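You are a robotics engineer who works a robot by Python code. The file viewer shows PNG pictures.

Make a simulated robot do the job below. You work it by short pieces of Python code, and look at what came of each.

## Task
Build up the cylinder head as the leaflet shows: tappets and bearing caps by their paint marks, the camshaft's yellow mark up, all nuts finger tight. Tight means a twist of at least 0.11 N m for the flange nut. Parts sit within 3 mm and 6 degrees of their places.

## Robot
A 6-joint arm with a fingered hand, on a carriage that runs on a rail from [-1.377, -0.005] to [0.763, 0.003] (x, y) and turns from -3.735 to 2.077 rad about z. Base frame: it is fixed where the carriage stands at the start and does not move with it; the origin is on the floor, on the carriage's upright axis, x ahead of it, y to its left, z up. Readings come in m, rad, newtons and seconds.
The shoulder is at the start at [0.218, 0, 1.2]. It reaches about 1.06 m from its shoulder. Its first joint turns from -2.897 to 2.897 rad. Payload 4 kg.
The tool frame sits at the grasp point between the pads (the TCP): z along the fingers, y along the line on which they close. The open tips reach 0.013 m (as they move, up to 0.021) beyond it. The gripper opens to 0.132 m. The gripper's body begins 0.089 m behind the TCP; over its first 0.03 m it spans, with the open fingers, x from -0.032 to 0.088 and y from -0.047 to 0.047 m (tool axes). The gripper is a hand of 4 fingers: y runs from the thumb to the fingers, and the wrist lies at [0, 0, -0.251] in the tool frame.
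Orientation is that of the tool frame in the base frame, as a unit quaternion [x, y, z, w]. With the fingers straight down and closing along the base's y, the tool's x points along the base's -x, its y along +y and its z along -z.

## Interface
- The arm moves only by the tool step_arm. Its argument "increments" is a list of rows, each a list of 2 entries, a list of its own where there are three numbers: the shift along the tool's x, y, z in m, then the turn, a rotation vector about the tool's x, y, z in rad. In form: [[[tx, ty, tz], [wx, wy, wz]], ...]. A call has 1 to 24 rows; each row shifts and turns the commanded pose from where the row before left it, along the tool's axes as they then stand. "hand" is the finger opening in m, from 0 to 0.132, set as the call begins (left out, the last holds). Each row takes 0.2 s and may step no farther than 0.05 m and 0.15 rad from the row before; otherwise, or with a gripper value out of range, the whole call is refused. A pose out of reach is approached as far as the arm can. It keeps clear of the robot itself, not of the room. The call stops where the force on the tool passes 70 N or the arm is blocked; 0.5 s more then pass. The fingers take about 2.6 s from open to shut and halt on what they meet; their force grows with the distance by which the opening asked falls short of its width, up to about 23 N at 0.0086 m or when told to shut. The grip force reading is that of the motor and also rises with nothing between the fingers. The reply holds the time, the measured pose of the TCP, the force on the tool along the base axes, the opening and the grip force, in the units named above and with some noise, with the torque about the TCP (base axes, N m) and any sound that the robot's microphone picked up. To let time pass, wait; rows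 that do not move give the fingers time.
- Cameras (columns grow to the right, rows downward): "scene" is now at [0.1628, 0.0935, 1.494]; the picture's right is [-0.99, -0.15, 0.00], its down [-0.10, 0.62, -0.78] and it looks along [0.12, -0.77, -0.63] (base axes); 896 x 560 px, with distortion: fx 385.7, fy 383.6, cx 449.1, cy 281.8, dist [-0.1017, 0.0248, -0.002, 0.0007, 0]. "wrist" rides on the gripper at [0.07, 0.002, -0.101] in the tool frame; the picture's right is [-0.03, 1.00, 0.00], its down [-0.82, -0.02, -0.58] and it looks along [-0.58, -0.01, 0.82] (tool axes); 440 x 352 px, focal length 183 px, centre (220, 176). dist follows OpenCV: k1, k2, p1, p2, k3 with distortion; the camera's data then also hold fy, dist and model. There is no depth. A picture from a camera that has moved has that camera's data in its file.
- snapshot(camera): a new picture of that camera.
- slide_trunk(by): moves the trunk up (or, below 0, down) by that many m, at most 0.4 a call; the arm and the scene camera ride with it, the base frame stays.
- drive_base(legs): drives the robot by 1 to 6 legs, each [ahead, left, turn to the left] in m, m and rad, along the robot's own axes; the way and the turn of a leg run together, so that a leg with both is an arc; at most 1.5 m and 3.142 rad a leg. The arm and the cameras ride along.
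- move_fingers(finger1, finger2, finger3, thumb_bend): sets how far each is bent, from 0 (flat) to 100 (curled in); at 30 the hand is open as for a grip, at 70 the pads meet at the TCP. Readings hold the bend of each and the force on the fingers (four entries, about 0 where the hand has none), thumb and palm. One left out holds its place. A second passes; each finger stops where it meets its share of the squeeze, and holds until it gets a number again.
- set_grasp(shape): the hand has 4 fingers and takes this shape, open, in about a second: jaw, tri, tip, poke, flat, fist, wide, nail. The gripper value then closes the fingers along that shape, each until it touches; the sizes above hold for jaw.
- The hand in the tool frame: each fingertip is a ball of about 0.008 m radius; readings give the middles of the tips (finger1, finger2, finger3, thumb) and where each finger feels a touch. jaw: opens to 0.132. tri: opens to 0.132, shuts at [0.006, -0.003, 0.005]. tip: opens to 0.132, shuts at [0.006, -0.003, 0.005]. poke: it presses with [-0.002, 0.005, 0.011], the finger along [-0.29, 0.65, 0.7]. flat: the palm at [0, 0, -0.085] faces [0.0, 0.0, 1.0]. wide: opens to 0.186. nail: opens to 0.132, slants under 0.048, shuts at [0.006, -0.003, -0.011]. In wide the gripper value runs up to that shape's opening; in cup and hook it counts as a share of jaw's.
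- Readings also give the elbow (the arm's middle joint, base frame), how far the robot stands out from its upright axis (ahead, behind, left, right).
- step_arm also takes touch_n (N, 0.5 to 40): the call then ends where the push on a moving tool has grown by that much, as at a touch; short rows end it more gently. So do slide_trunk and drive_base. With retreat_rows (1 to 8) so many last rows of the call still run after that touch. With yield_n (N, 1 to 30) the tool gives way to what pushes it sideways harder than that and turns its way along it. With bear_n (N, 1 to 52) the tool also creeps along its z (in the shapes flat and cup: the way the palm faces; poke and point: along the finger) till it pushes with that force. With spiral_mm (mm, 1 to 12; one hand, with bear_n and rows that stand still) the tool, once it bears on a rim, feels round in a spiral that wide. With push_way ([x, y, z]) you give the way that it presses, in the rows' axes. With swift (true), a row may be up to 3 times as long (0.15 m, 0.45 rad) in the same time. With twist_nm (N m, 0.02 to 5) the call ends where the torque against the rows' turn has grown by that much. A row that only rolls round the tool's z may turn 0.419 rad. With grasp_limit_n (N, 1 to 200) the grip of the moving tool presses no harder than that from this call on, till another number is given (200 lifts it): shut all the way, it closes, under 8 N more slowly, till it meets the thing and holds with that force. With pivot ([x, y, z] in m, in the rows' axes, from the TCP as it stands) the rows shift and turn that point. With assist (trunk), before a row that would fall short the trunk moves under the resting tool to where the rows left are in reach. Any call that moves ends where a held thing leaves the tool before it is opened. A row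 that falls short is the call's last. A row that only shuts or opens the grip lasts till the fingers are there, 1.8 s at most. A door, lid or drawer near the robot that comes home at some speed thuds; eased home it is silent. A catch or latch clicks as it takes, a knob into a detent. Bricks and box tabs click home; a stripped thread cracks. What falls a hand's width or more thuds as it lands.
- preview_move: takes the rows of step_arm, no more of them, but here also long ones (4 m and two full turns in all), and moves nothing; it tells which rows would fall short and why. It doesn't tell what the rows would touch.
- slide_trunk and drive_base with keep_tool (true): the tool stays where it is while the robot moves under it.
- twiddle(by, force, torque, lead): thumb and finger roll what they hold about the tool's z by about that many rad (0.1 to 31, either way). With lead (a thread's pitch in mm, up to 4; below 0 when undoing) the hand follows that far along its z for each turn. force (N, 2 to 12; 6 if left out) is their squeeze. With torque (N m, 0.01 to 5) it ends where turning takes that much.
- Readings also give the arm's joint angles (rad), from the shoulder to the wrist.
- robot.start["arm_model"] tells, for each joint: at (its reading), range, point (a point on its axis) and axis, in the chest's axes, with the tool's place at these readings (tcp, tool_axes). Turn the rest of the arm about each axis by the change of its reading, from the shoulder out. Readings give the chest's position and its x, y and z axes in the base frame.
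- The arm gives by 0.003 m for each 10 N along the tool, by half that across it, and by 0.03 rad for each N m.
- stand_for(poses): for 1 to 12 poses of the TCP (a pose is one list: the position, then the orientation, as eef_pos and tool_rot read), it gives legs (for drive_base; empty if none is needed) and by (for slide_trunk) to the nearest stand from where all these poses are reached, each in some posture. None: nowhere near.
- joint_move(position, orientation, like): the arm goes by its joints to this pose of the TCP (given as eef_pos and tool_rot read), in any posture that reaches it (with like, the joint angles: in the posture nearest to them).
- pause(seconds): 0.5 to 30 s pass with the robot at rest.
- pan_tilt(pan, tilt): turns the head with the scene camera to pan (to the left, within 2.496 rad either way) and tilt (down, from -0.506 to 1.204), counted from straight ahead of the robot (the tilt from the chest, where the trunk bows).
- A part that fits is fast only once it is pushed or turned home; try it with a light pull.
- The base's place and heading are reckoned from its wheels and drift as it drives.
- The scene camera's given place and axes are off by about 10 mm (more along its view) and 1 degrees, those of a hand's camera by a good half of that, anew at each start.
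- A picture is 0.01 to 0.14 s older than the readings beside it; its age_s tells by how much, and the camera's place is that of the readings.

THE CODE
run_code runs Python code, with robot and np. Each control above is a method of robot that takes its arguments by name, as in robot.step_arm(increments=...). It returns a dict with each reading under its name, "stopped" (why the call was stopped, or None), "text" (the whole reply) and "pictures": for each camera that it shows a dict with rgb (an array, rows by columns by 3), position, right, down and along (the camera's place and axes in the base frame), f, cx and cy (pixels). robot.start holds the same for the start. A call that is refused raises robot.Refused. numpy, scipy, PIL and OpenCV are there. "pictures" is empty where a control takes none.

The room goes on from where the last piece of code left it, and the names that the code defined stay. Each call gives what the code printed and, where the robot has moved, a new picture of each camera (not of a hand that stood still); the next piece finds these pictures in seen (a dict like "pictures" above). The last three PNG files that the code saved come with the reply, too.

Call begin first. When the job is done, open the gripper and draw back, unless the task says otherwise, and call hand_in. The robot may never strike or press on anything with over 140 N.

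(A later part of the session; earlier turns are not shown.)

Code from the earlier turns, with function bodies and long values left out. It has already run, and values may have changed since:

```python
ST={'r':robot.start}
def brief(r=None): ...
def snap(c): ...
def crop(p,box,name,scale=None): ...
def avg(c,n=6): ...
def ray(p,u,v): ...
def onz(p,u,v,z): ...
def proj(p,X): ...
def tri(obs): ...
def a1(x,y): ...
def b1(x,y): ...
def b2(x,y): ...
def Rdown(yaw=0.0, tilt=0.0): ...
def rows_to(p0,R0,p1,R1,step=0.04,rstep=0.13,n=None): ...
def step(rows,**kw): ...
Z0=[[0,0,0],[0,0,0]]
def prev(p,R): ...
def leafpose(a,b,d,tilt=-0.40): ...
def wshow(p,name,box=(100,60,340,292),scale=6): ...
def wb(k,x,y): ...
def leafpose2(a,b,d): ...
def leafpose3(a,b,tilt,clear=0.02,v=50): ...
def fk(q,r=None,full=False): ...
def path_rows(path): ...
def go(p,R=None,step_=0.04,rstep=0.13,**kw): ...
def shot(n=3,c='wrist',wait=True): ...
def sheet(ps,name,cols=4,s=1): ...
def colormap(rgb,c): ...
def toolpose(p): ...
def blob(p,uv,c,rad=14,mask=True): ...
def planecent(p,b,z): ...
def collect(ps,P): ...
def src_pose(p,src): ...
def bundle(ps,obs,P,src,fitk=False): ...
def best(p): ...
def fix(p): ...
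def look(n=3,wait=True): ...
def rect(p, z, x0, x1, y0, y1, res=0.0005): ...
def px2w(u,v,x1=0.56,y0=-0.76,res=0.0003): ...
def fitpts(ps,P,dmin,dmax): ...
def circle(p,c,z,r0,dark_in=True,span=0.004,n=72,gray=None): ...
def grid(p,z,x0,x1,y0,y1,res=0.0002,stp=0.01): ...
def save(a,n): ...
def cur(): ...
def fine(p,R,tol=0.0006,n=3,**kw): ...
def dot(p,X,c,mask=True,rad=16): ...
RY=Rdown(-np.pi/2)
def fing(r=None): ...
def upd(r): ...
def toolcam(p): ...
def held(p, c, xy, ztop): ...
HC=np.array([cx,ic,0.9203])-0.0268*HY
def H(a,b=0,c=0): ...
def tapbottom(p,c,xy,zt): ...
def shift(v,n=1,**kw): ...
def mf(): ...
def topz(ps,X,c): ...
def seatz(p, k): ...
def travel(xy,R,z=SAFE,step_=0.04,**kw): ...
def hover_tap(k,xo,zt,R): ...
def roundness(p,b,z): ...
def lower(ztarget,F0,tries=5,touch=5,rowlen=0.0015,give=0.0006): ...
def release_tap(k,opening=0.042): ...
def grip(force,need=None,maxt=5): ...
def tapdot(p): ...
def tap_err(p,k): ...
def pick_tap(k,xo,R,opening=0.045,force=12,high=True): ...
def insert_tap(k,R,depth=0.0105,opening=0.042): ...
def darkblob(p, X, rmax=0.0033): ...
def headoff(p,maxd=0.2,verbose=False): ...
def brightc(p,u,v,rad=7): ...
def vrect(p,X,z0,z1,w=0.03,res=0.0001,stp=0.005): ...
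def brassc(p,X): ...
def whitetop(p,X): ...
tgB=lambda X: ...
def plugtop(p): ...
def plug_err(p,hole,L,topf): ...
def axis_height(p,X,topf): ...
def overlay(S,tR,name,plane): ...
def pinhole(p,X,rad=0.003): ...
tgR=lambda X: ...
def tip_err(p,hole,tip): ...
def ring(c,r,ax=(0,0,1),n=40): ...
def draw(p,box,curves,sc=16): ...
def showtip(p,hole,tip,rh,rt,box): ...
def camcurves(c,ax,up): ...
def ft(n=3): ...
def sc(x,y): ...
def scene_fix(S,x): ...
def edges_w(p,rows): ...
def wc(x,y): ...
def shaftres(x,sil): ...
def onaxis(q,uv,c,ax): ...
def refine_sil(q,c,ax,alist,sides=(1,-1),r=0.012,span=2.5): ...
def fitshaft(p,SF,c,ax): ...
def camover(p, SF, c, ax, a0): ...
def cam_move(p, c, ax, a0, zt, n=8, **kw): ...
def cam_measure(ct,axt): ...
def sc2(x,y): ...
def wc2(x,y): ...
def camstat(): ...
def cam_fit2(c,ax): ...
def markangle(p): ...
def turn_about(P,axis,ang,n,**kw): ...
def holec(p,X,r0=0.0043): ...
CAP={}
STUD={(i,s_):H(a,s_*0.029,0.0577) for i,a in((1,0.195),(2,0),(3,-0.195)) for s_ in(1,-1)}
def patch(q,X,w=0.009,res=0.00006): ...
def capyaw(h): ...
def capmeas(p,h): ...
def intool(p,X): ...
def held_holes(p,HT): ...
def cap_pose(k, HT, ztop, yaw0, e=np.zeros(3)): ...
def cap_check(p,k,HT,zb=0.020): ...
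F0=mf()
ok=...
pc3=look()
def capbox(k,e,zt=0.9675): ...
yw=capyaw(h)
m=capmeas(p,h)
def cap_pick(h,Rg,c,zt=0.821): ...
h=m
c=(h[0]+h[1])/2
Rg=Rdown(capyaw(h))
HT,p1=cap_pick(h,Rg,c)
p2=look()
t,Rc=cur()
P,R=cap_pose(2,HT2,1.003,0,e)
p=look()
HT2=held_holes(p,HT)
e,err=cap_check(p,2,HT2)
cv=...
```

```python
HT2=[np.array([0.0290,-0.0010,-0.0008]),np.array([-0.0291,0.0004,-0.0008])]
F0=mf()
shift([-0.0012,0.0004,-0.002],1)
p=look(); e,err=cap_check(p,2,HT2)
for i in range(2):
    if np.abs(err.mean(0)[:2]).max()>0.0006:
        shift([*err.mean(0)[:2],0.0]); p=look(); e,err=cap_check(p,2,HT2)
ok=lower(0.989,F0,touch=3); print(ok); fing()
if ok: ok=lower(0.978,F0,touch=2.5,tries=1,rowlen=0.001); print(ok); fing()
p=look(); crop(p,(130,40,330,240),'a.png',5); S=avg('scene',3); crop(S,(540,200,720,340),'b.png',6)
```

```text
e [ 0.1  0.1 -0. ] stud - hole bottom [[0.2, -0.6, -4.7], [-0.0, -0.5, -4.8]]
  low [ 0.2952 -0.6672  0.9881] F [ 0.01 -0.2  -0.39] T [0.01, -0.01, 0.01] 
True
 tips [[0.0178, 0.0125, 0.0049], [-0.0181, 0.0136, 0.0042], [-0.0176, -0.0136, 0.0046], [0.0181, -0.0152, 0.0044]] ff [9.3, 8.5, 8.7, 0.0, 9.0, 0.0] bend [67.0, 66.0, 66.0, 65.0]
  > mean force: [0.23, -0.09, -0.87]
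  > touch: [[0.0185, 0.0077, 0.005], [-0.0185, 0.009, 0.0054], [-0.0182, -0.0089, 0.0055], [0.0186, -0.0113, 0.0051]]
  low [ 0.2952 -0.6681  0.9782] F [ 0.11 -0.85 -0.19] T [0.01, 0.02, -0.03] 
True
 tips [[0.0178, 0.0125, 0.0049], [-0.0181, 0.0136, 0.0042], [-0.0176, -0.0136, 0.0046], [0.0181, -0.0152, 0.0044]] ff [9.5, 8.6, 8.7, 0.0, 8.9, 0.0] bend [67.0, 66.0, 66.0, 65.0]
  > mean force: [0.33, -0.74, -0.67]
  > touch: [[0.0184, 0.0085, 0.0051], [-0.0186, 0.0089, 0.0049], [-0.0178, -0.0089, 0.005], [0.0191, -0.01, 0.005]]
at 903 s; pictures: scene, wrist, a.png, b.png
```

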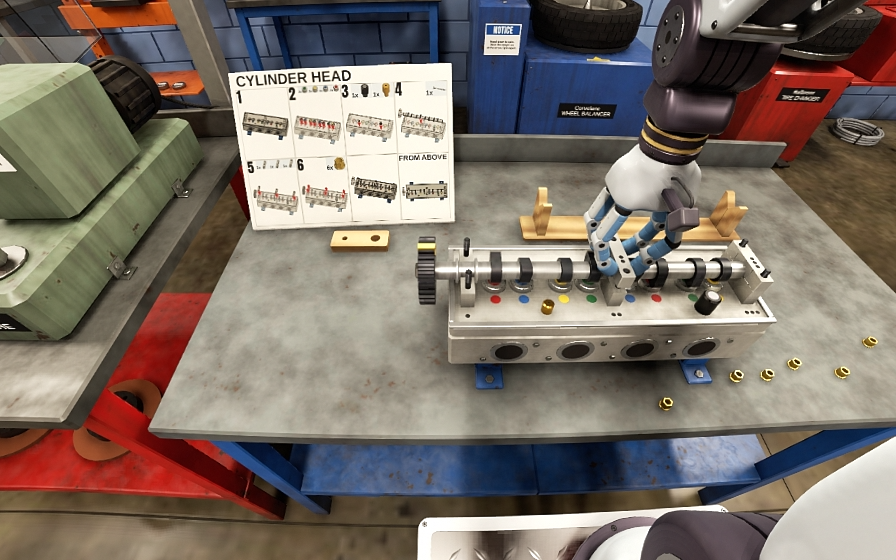

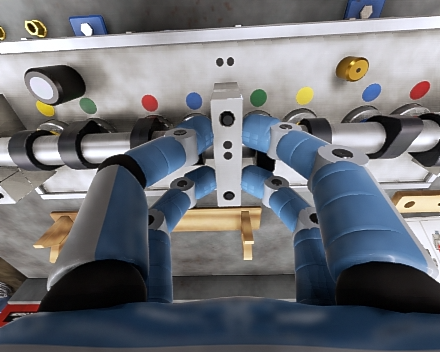

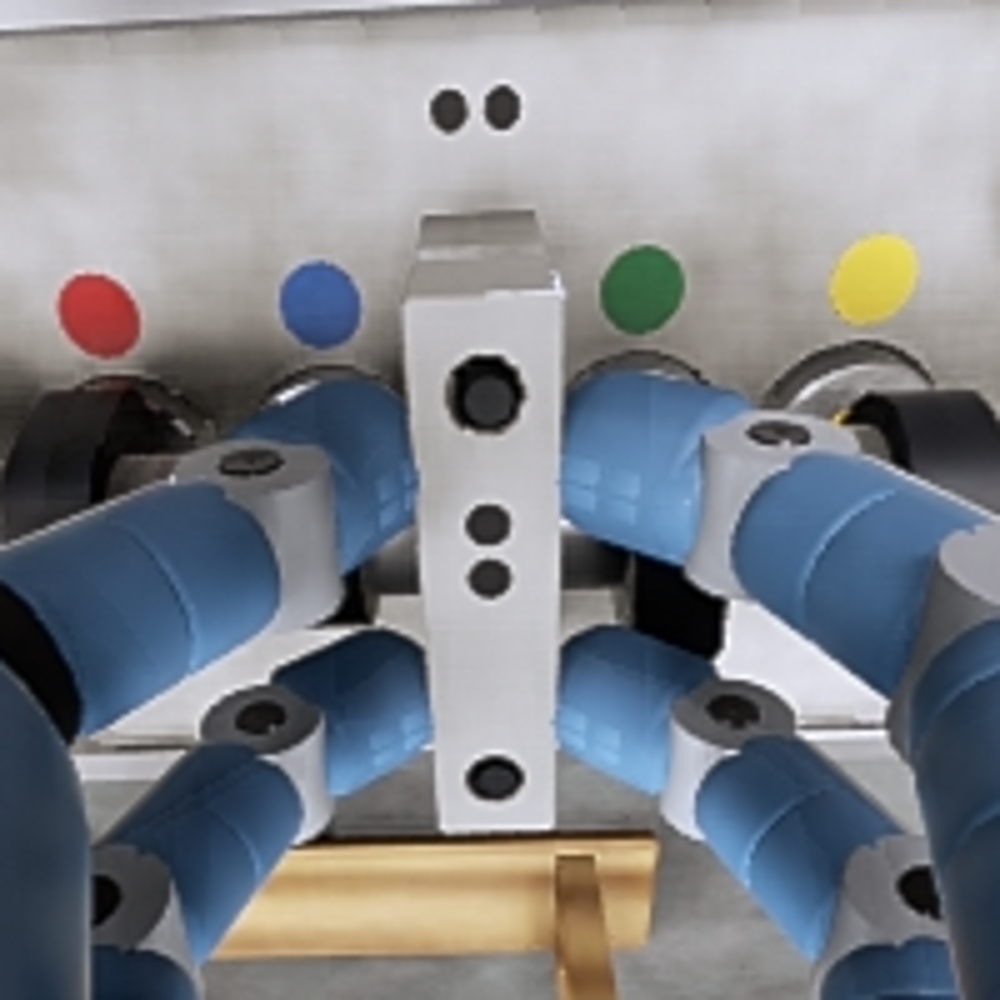

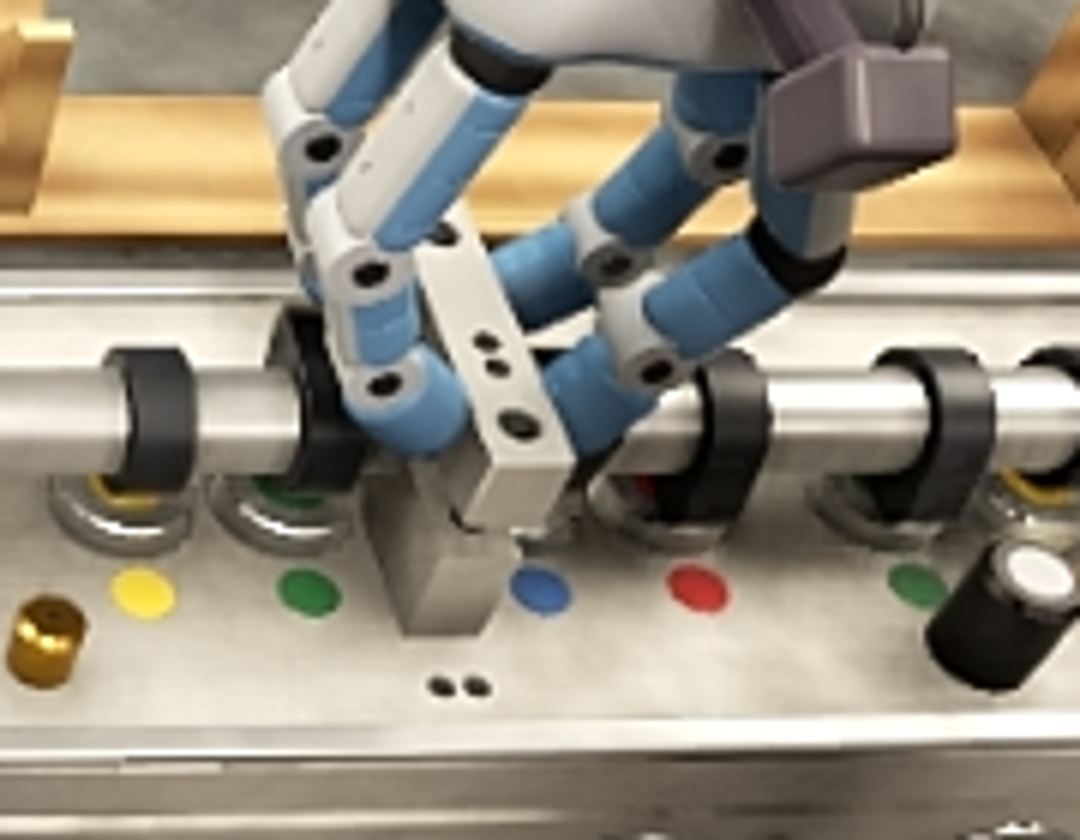

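```python
shift([0,-0.0005,-0.002],2,touch_n=2); print(cur()[0],mf()-F0); fing()
step([Z0,Z0,Z0],hand=0.021); fing(); print(mf()-F0)
shift([0,0,0.025],5,touch_n=6); step([Z0],hand=0.036)
pc2=look(); e=headoff(pc2,0.25); print(e)
save(draw(pc2,(150,50,310,230),[(capbox(2,e),(255,0,0))]+[(ring(STUD[(2,s)]+e,0.003),(0,255,0)) for s in (1,-1)],6),'a.png')
S=avg('scene',3); crop(S,(400,200,800,360),'b.png',4)
```

```text
>> 903.6 stopped in row 2: the force on the tool changed by as much as was asked; the commanded pose now lies on the row's line, as far along as the tool got
[ 0.2962 -0.6687  0.977 ] [ 1.01 -0.15  0.8 ]
 tips [[0.0178, 0.0125, 0.0049], [-0.0181, 0.0136, 0.0042], [-0.0176, -0.0136, 0.0046], [0.0181, -0.0152, 0.0044]] ff [9.9, 8.7, 8.7, 0.0, 11.2, 0.0] bend [67.0, 66.0, 66.0, 65.0]
  > mean force: [1.23, -0.04, 0.32]
  > touch: [[0.0181, 0.0066, 0.0046], [-0.0184, 0.0089, 0.0046], [-0.0179, -0.0085, 0.0047], [0.0177, -0.0105, 0.0056]]
 tips [[0.0168, 0.0167, 0.0051], [-0.0177, 0.017, 0.0052], [-0.018, -0.0177, 0.0048], [0.0185, -0.018, 0.0035]] ff [0.0, 1.8, 0.1, 0.0, 4.0, 0.0] bend [65.0, 65.0, 64.0, 63.0]
  > mean force: [1.37, 0.32, 0.87]
  > touch: [-, [-0.0143, 0.0209, 0.0109], -, [0.0142, -0.0193, 0.0128]]
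  > joints allow a turn about the tool's z of: [4.538, -1.396]
[2.37 1.07 4.12]
[ 0.0005  0.     -0.    ]
at 910 s; pictures: scene, wrist, a.png, b.png
```

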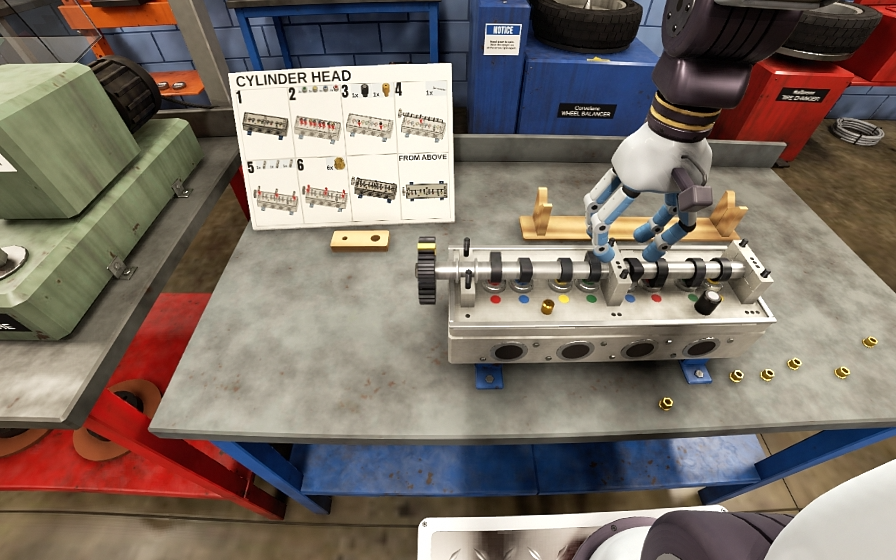

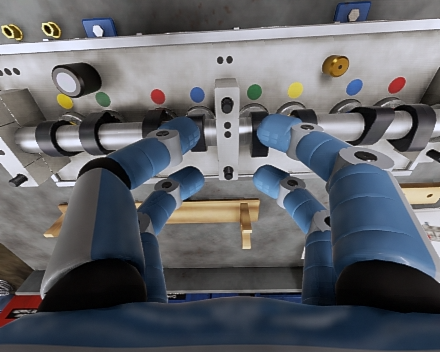

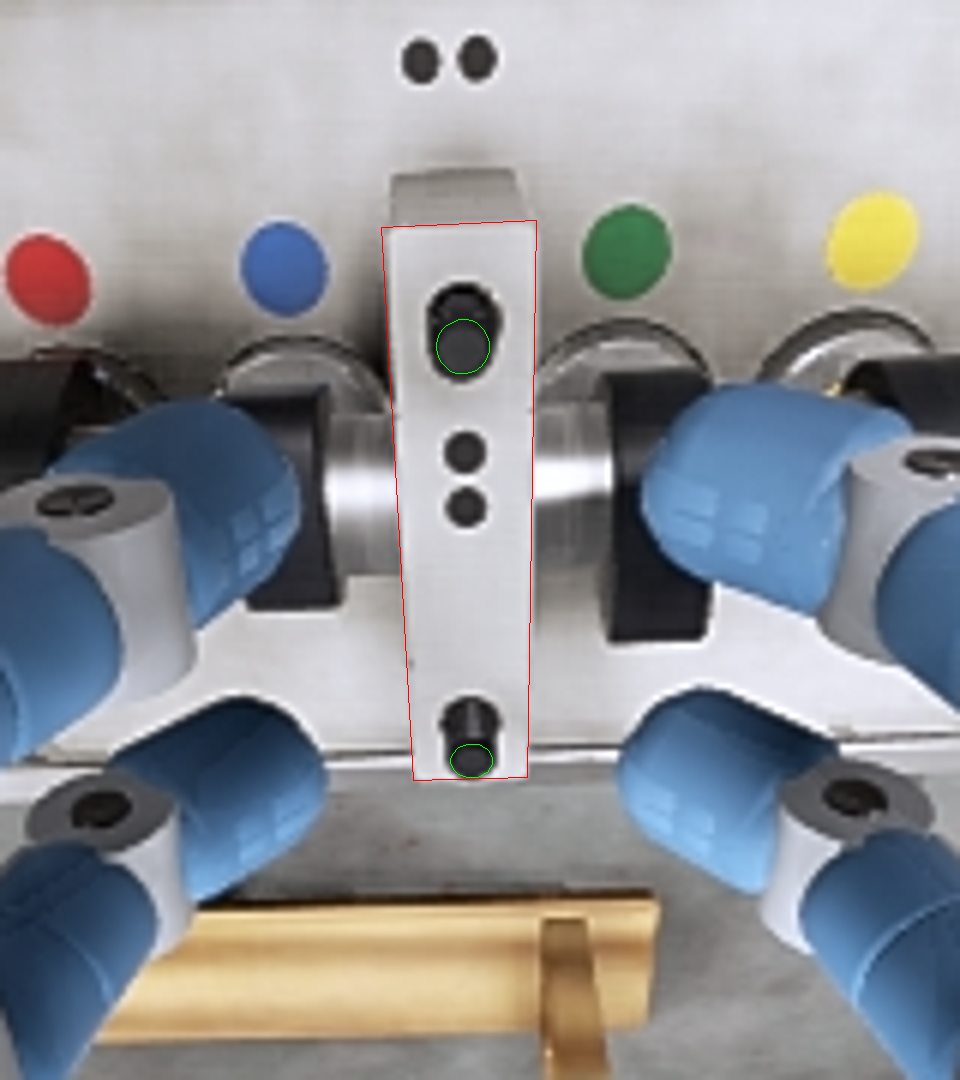

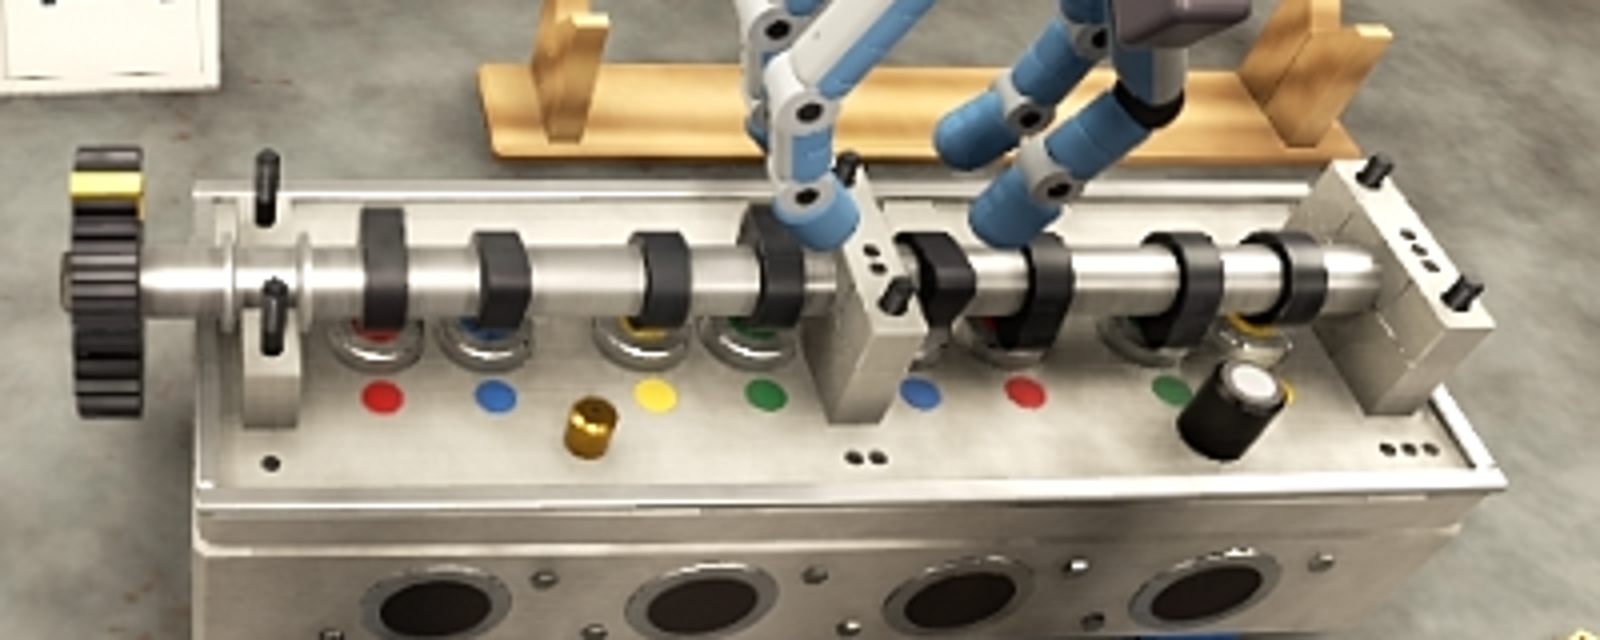

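```python
def on_toolx(p,u,v,x):
    o,d=ray(p,u,v); o=p['R'].T@(o-p['t']); d=p['R'].T@d; return o+d*(x-o[0])/d[0]
for uv in [(286.5,126.5),(343,154),(181,132)]:
    print(uv,[(on_toolx(p,*uv,x)*1000).round(1) for x in (0.026,0.028)])
for uv in [(277,182),(322,221),(182,183),(157,219)]:
    print(uv,[(on_toolx(p,*uv,x)*1000).round(1) for x in (-0.010,-0.008)])
travel([0.56,-0.668],RY,z=1.04); print(fine([0.56,-0.668,1.04],RY))
pm=look(); print(markangle(pm))
```

```text
(286.5, 126.5) [array([26. , 31. , -7.9]), array([ 28. ,  29.1, -13.2])]
(343, 154) [array([ 26. ,  44.3, -39.3]), array([ 28. ,  41.7, -42.9])]
(181, 132) [array([ 26. , -25.4, -12.8]), array([ 28. , -24.2, -17.9])]
(277, 182) [array([-10. ,  31. , -10.1]), array([ -8. ,  30. , -12.7])]
(322, 221) [array([-10. ,  45.3, -42.5]), array([ -8. ,  43.9, -44.2])]
(182, 183) [array([-10. , -30.6,  -9.8]), array([ -8. , -29.8, -12.4])]
(157, 219) [array([-10. , -38.2, -40.2]), array([ -8. , -37.2, -42. ])]
(array([-0.7373, -0.5216,  0.0329]), array([-1.4892, -2.7564,  0.7317]))
(np.float64(-0.08190901091831233), np.float64(8.6), array([ 0.0005,  0.    , -0.    ]))
at 915 s; pictures: scene, wrist
```

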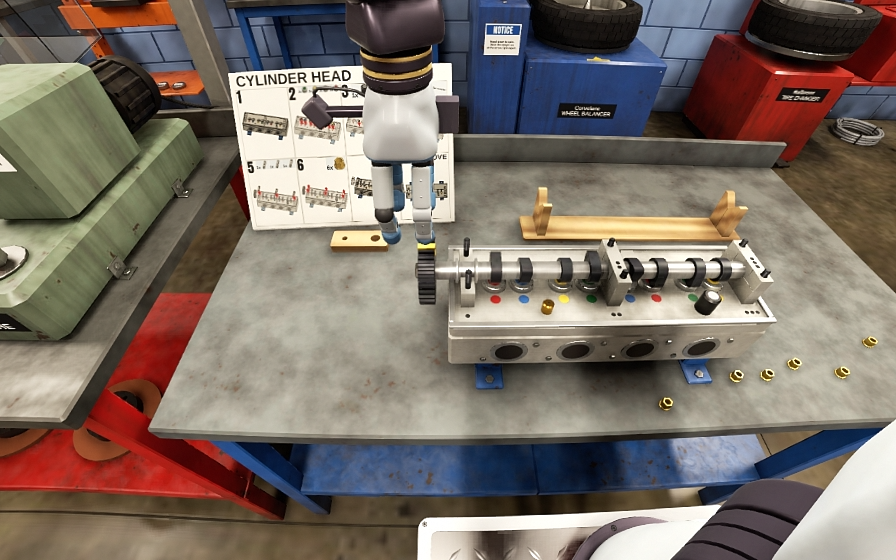

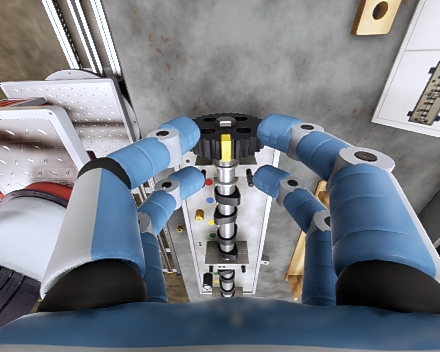

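```python
h=CAP[1]; yw=capyaw(h)-np.pi; Rg=Rdown(yw); d=(h[1]-h[0]); d[2]=0; d/=np.linalg.norm(d); c=(h[0]+h[1])/2+0.014*d
go([0.3,-0.70,1.05],Rdown(-2.4),step_=0.04,hand=0.032); go([c[0],c[1],1.04],Rg); print(ST['r']['joint angles'])
go([c[0],c[1],0.93],Rg,step_=0.025); pa=look(); capmeas(pa,h)
F0=mf()
go([c[0],c[1],0.87],Rg,step_=0.01,touch_n=4); print(fine([c[0],c[1],0.87],Rg,touch_n=4))
p=look(); m=capmeas(p,h); print(mf()-F0)
S=avg('scene',3); crop(S,(680,130,896,340),'b.png',5)
sheet([pa,p],'a.png',2,2)
```

```text
[0.531, 0.415, 0.0, 1.62, 0.005, 1.114, 1.297]
  hole (array([ 0.06  , -0.7391,  0.8198]), np.float64(8.5), array([-0.2, -0. ,  0. ]))
  hole (array([ 0.0461, -0.7951,  0.8196]), np.float64(8.6), array([-0.1,  0.3,  0. ]))
(array([0.5372, 0.157 , 0.7337]), array([-5.2391,  2.0602,  3.3242]))
  hole (array([ 0.0601, -0.7391,  0.8198]), np.float64(8.6), array([-0.1,  0. ,  0. ]))
  hole (array([ 0.0462, -0.7953,  0.8196]), np.float64(8.9), array([0. , 0.1, 0. ]))
[0.04 0.05 0.29]
at 928 s; pictures: scene, wrist, b.png, a.png
```

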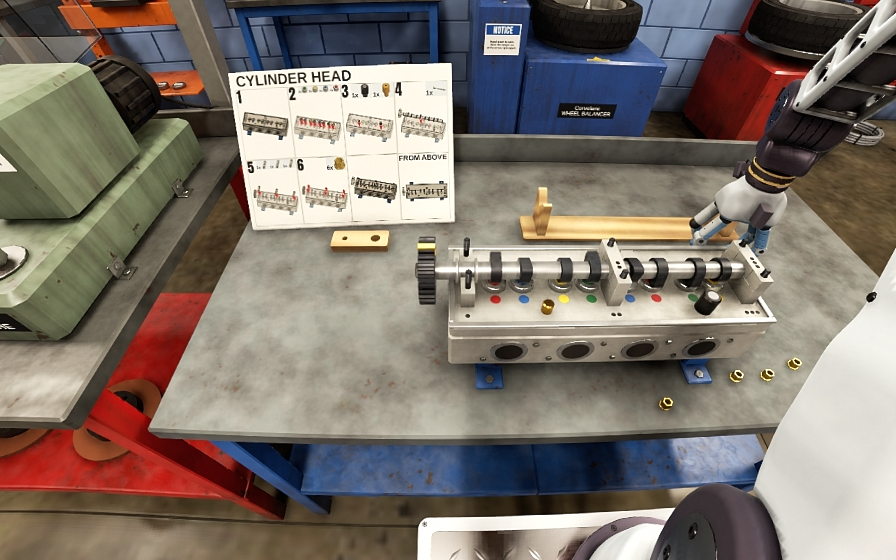

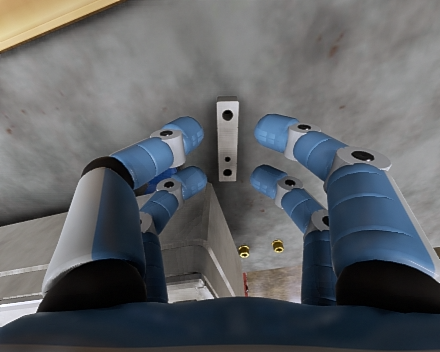

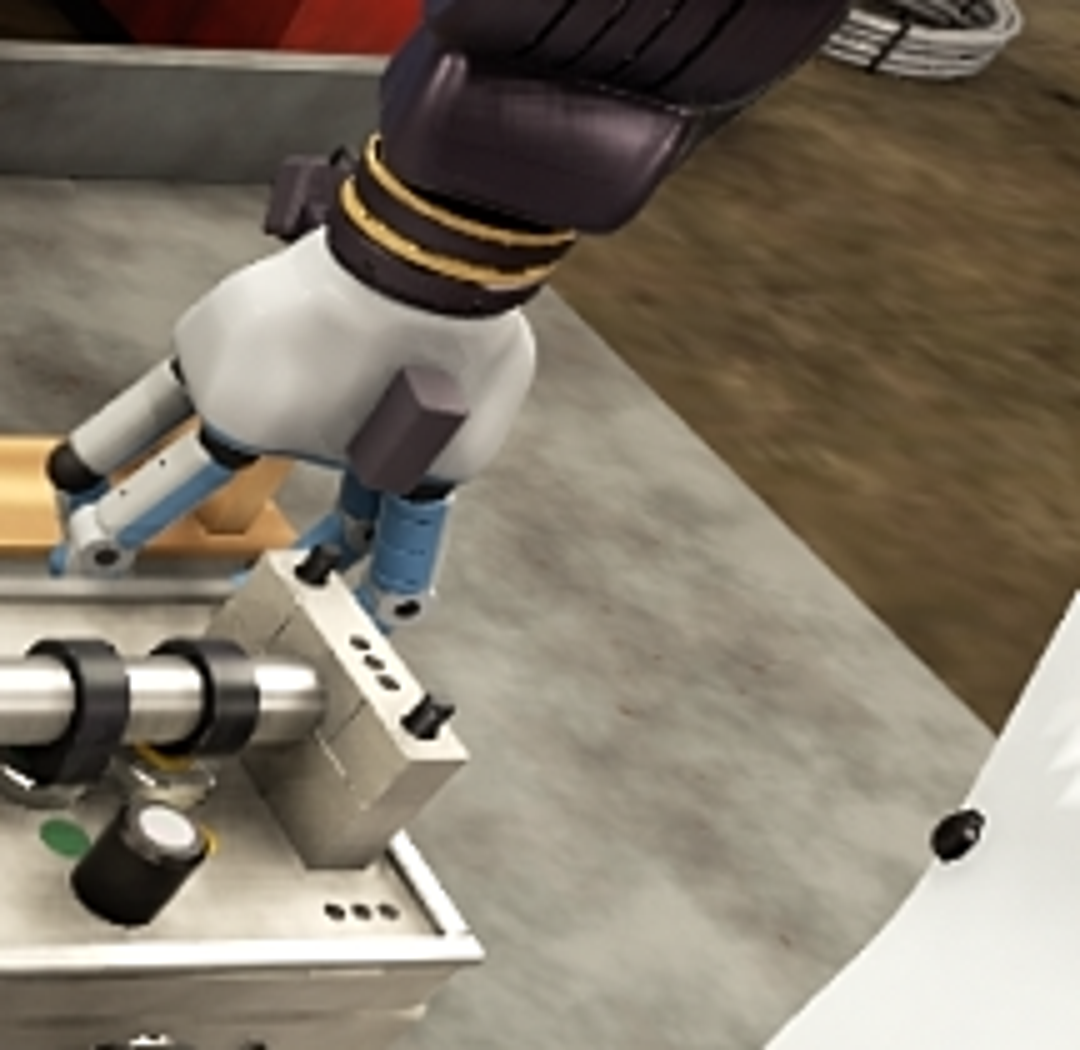

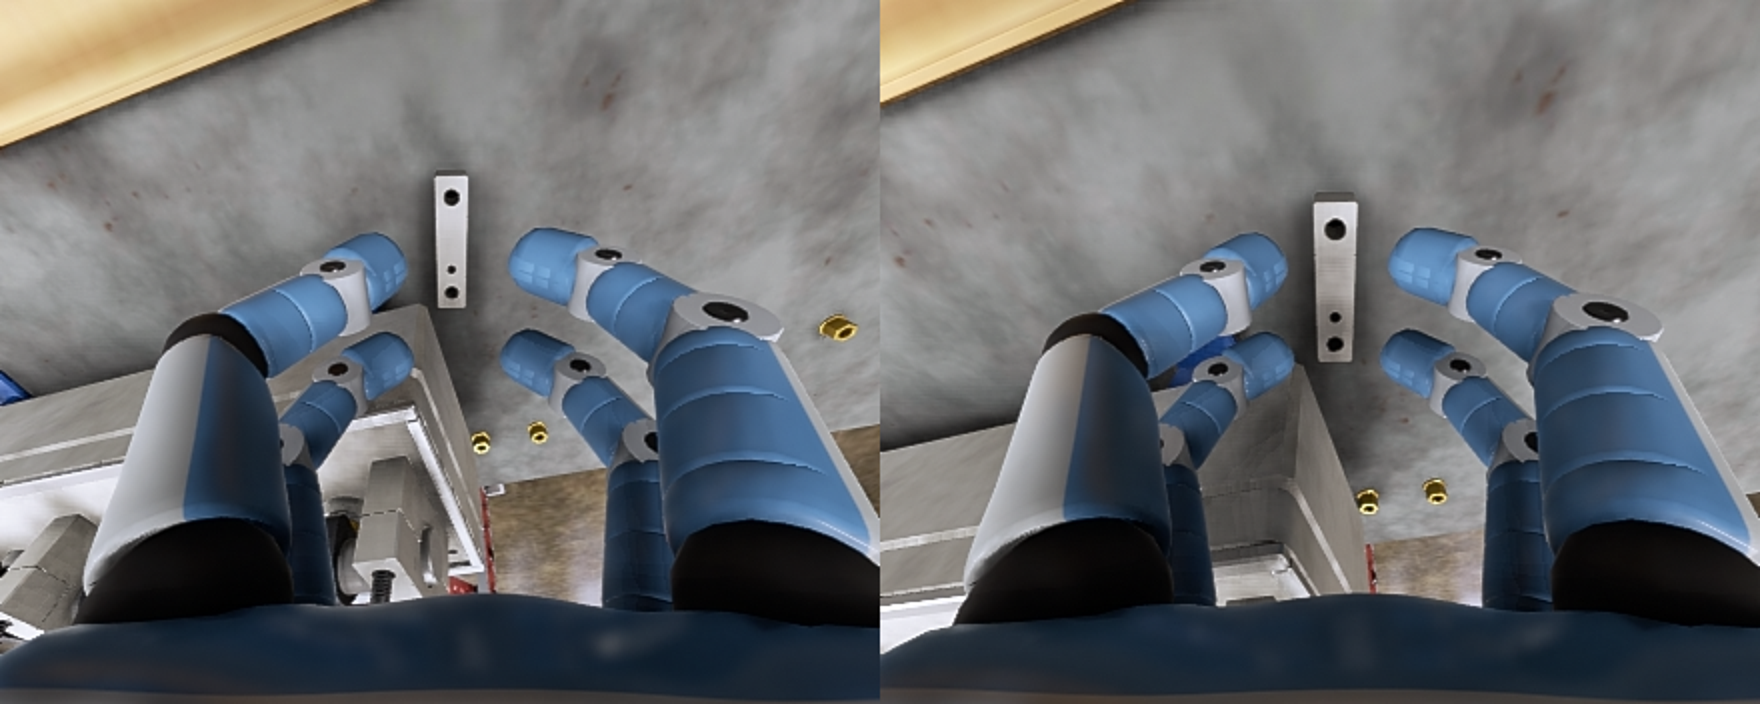

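```python
r=go([c[0],c[1],0.835],Rg,step_=0.006,touch_n=4); print(mf()-F0)
assert not r['stopped']
HT,p1=cap_pick(h,Rg,c,0.8195)
shift([-0.003,-0.001,0.012],4,touch_n=5); p2=look(); print(held_holes(p2,HT)); fing()
sheet([p1,p2],'a.png',2,2)
```

```text
[ 0.06 -0.11  0.25]
(array([-0.2722, -0.5023,  0.4096]), array([-1.7428,  6.526 ,  0.1909]))
(array([ 0.2856, -0.0247, -0.0197]), array([-0.7226,  5.4349, -0.326 ]))
[-0.22  0.3   0.02]
 tips [[0.0185, 0.0149, 0.0052], [-0.018, 0.0141, 0.0041], [-0.0175, -0.0152, 0.0046], [0.0183, -0.0144, 0.0052]] ff [8.7, 8.8, 8.5, 0.0, 8.9, 0.0] bend [66.0, 67.0, 66.0, 66.0]
  > mean force: [-0.25, 0.11, -0.45]
  > touch: [[0.019, 0.0088, 0.0048], [-0.0182, 0.0076, 0.0054], [-0.0187, -0.0107, 0.0059], [0.018, -0.0088, 0.0053]]
[ 0.03 -0.03 -0.07]
  hole (array([ 0.0611, -0.7385,  0.8198]), np.float64(8.8), array([0.8, 0.6, 0. ]))
  hole (array([ 0.0457, -0.7951,  0.8196]), np.float64(8.8), array([-0.4,  0.3,  0. ]))
[array([-0.0434, -0.001 ,  0.0003]), array([0.0153, 0.    , 0.0006])]
[array([-0.0433, -0.0009,  0.0003]), array([0.0152, 0.0001, 0.0006])]
 tips [[0.0185, 0.0149, 0.0052], [-0.018, 0.0141, 0.0041], [-0.0175, -0.0152, 0.0046], [0.0183, -0.0144, 0.0052]] ff [8.9, 8.7, 8.5, 0.0, 9.2, 0.0] bend [66.0, 67.0, 66.0, 66.0]
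  > mean force: [0.04, -0.13, -0.63]
  > touch: [[0.0193, 0.0086, 0.0048], [-0.0183, 0.0088, 0.0049], [-0.0195, -0.0095, 0.0046], [0.0176, -0.0086, 0.0047]]
at 942 s; pictures: scene, wrist, a.png
```

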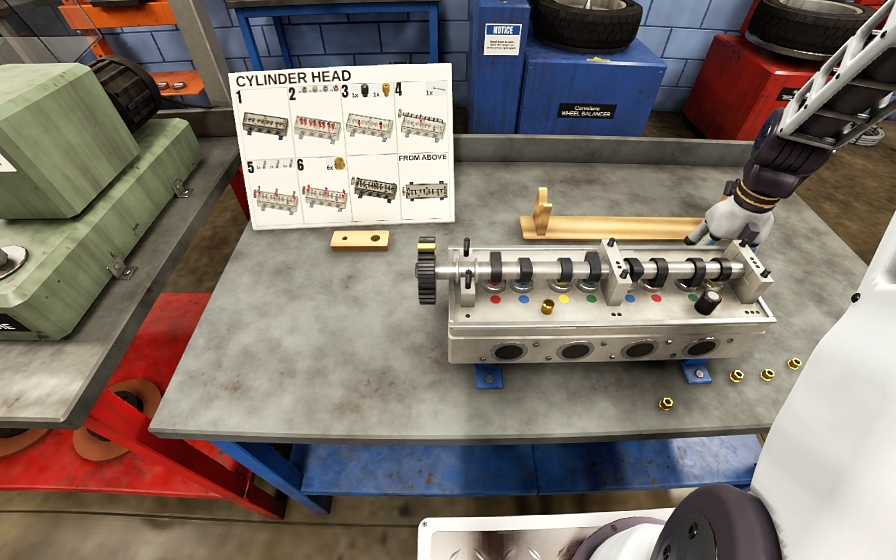

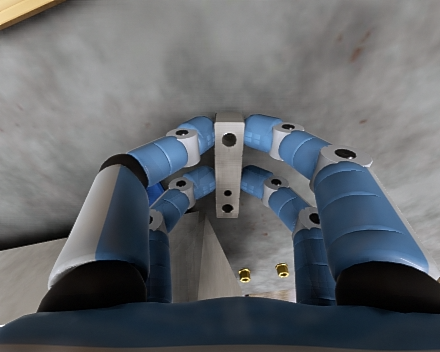

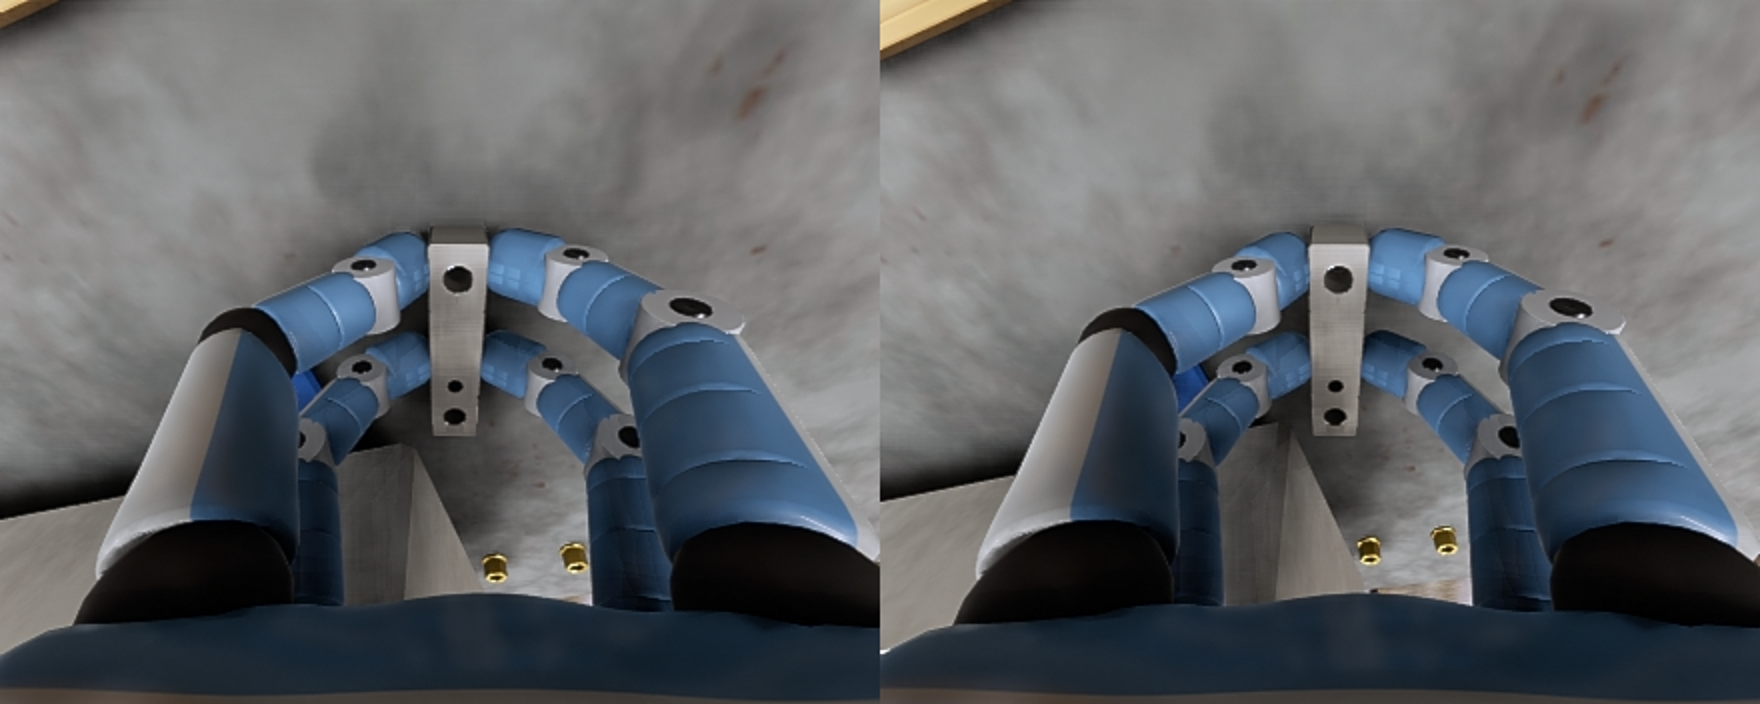

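```python
t,R=cur(); go([0.0,-0.785,0.835],R,step_=0.015,touch_n=6)
Rp=Rdown(-np.pi); go([-0.07,-0.76,0.83],Rp,step_=0.02); fine([-0.07,-0.76,0.824],Rp)
F0=mf(); lower(0.817,F0,tries=1,touch=2.5,rowlen=0.001)
t,R=cur(); h=[t+R@x for x in HT]
for X in h: X[2]=0.8196
step([Z0]*3,hand=0.03); shift([0,0,0.04],4); step([Z0],hand=0.094)
p=look(); m=capmeas(p,h); h=m; c=(h[0]+h[1])/2
Rg=Rdown(capyaw(h)-np.pi/2); NP=np.array([0.018,0,0])
P=c-Rg@NP; P[2]=0.86; go(P,Rg); P[2]=0.845; print(fine(P,Rg))
p=look(); m=capmeas(p,h); fing()
save(draw(p,(60,40,380,240),[(ring(X,0.0043),(255,0,0)) for X in h],4),'a.png')
```

```text
low [-0.07   -0.7598  0.8185] F [-0.03  0.02  0.91] T [0.0, 0.0, 0.02] stop
  hole (array([-0.069 , -0.7173,  0.8196]), np.float64(8.7), array([-0.2, -0.9,  0. ]))
  hole (array([-0.0704, -0.7755,  0.8196]), np.float64(8.8), array([-0.3, -0.5,  0. ]))
(array([-0.4737,  0.0508,  0.0425]), array([-2.7174, -0.2512,  5.2915]))
  hole (array([-0.0694, -0.7172,  0.8196]), np.float64(9.0), array([-0.4,  0.1,  0. ]))
  hole (array([-0.0707, -0.7755,  0.8196]), np.float64(9.0), array([-0.3,  0. ,  0. ]))
 tips [[0.0177, 0.0551, 0.0045], [-0.0181, 0.0555, 0.0055], [-0.0181, -0.0552, 0.0048], [0.0178, -0.0551, 0.0043]] ff [0.0, 0.0, 0.0, 0.0, 0.1, 0.0] bend [41.0, 41.0, 42.0, 43.0]
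  > mean force: [-0.16, -0.19, -0.33]
at 962 s; pictures: scene, wrist, a.png
```

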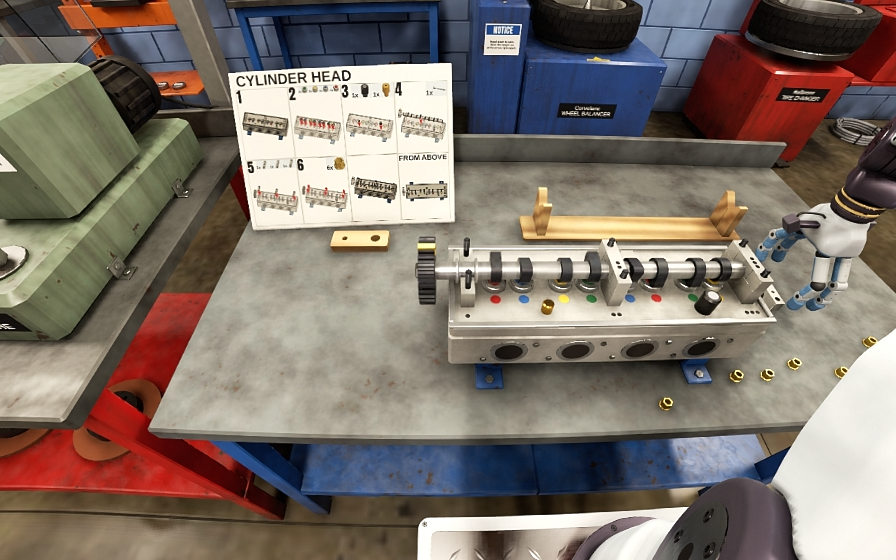

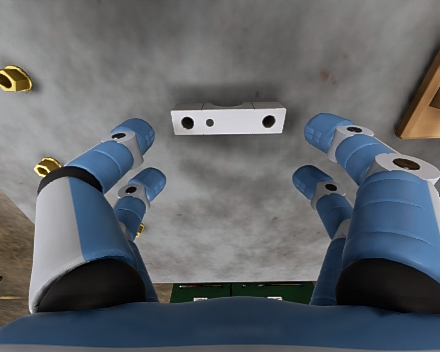

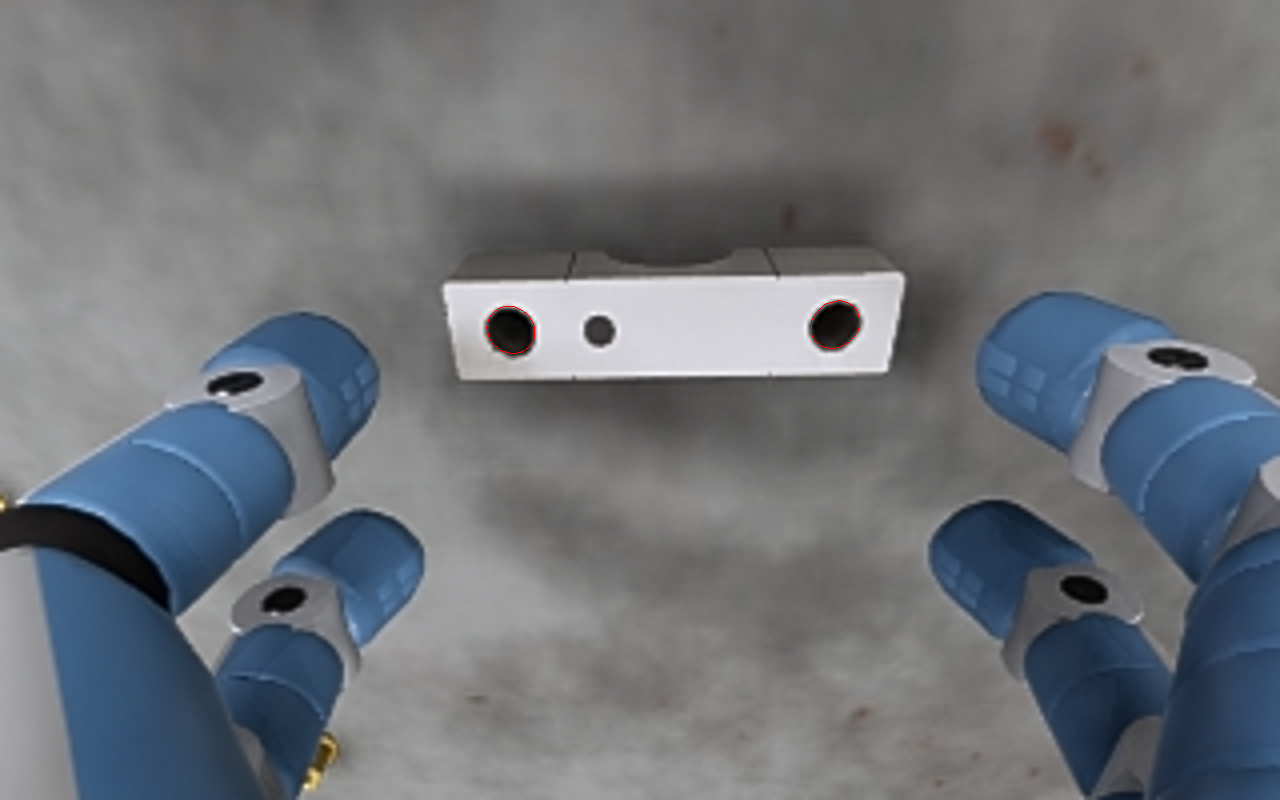

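```python
h=m; c=(h[0]+h[1])/2; Rg=Rdown(capyaw(h)-np.pi/2); P=c-Rg@NP
F0=mf(); P[2]=0.828; go(P,Rg,step_=0.008,touch_n=5); print(fine(P,Rg))
P[2]=0.819; go(P,Rg,step_=0.004,touch_n=5); print(fine(P,Rg,touch_n=5)); print(mf()-F0)
step([Z0]*3,hand=0.066,grasp_limit_n=10); mf(); mf(); fing()
p1=look(); m1=capmeas(p1,h); HT=[intool(p1,X) for X in m1]; print(HT)
shift([0,0,0.02],5); p2=look(); print(held_holes(p2,HT)); fing()
sheet([p1,p2],'a.png',2,2)
```

```text
(array([ 0.1062, -0.662 ,  0.0356]), array([-1.95  , -1.5035,  3.0701]))
(array([-0.9288,  0.1765,  0.893 ]), array([ 3.0028,  3.3072, -2.2678]))
[-0.25 -0.08 -0.15]
 tips [[0.0186, 0.045, 0.0062], [-0.0182, 0.0339, 0.0055], [-0.0182, -0.0343, 0.0047], [0.0188, -0.0469, 0.0044]] ff [4.3, 0.1, 0.0, 0.0, 4.7, 0.0] bend [48.0, 54.0, 54.0, 47.0]
  > mean force: [-0.28, 0.07, 0.31]
  > touch: [[0.0185, 0.0384, 0.0057], -, -, [0.018, -0.0417, 0.005]]
  hole (array([-0.0691, -0.716 ,  0.8196]), np.float64(8.9), array([0.3, 1.2, 0. ]))
  hole (array([-0.0704, -0.7742,  0.8196]), np.float64(9.1), array([0.3, 1.3, 0. ]))
[array([ 0.019 , -0.0303,  0.0001]), array([ 0.019 ,  0.0279, -0.    ])]
[array([ 0.019 , -0.0307,  0.0001]), array([ 0.0192,  0.0275, -0.    ])]
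 tips [[0.0183, 0.0446, 0.0052], [-0.0183, 0.0294, 0.0039], [-0.0179, -0.0306, 0.0055], [0.0188, -0.0469, 0.0044]] ff [5.2, 0.1, 0.0, 0.0, 5.2, 0.1] bend [48.0, 57.0, 57.0, 47.0]
  > mean force: [-0.18, 0.48, -0.93]
  > touch: [[0.0184, 0.0386, 0.0053], -, -, [0.018, -0.0414, 0.0053]]
at 974 s; pictures: scene, wrist, a.png
```

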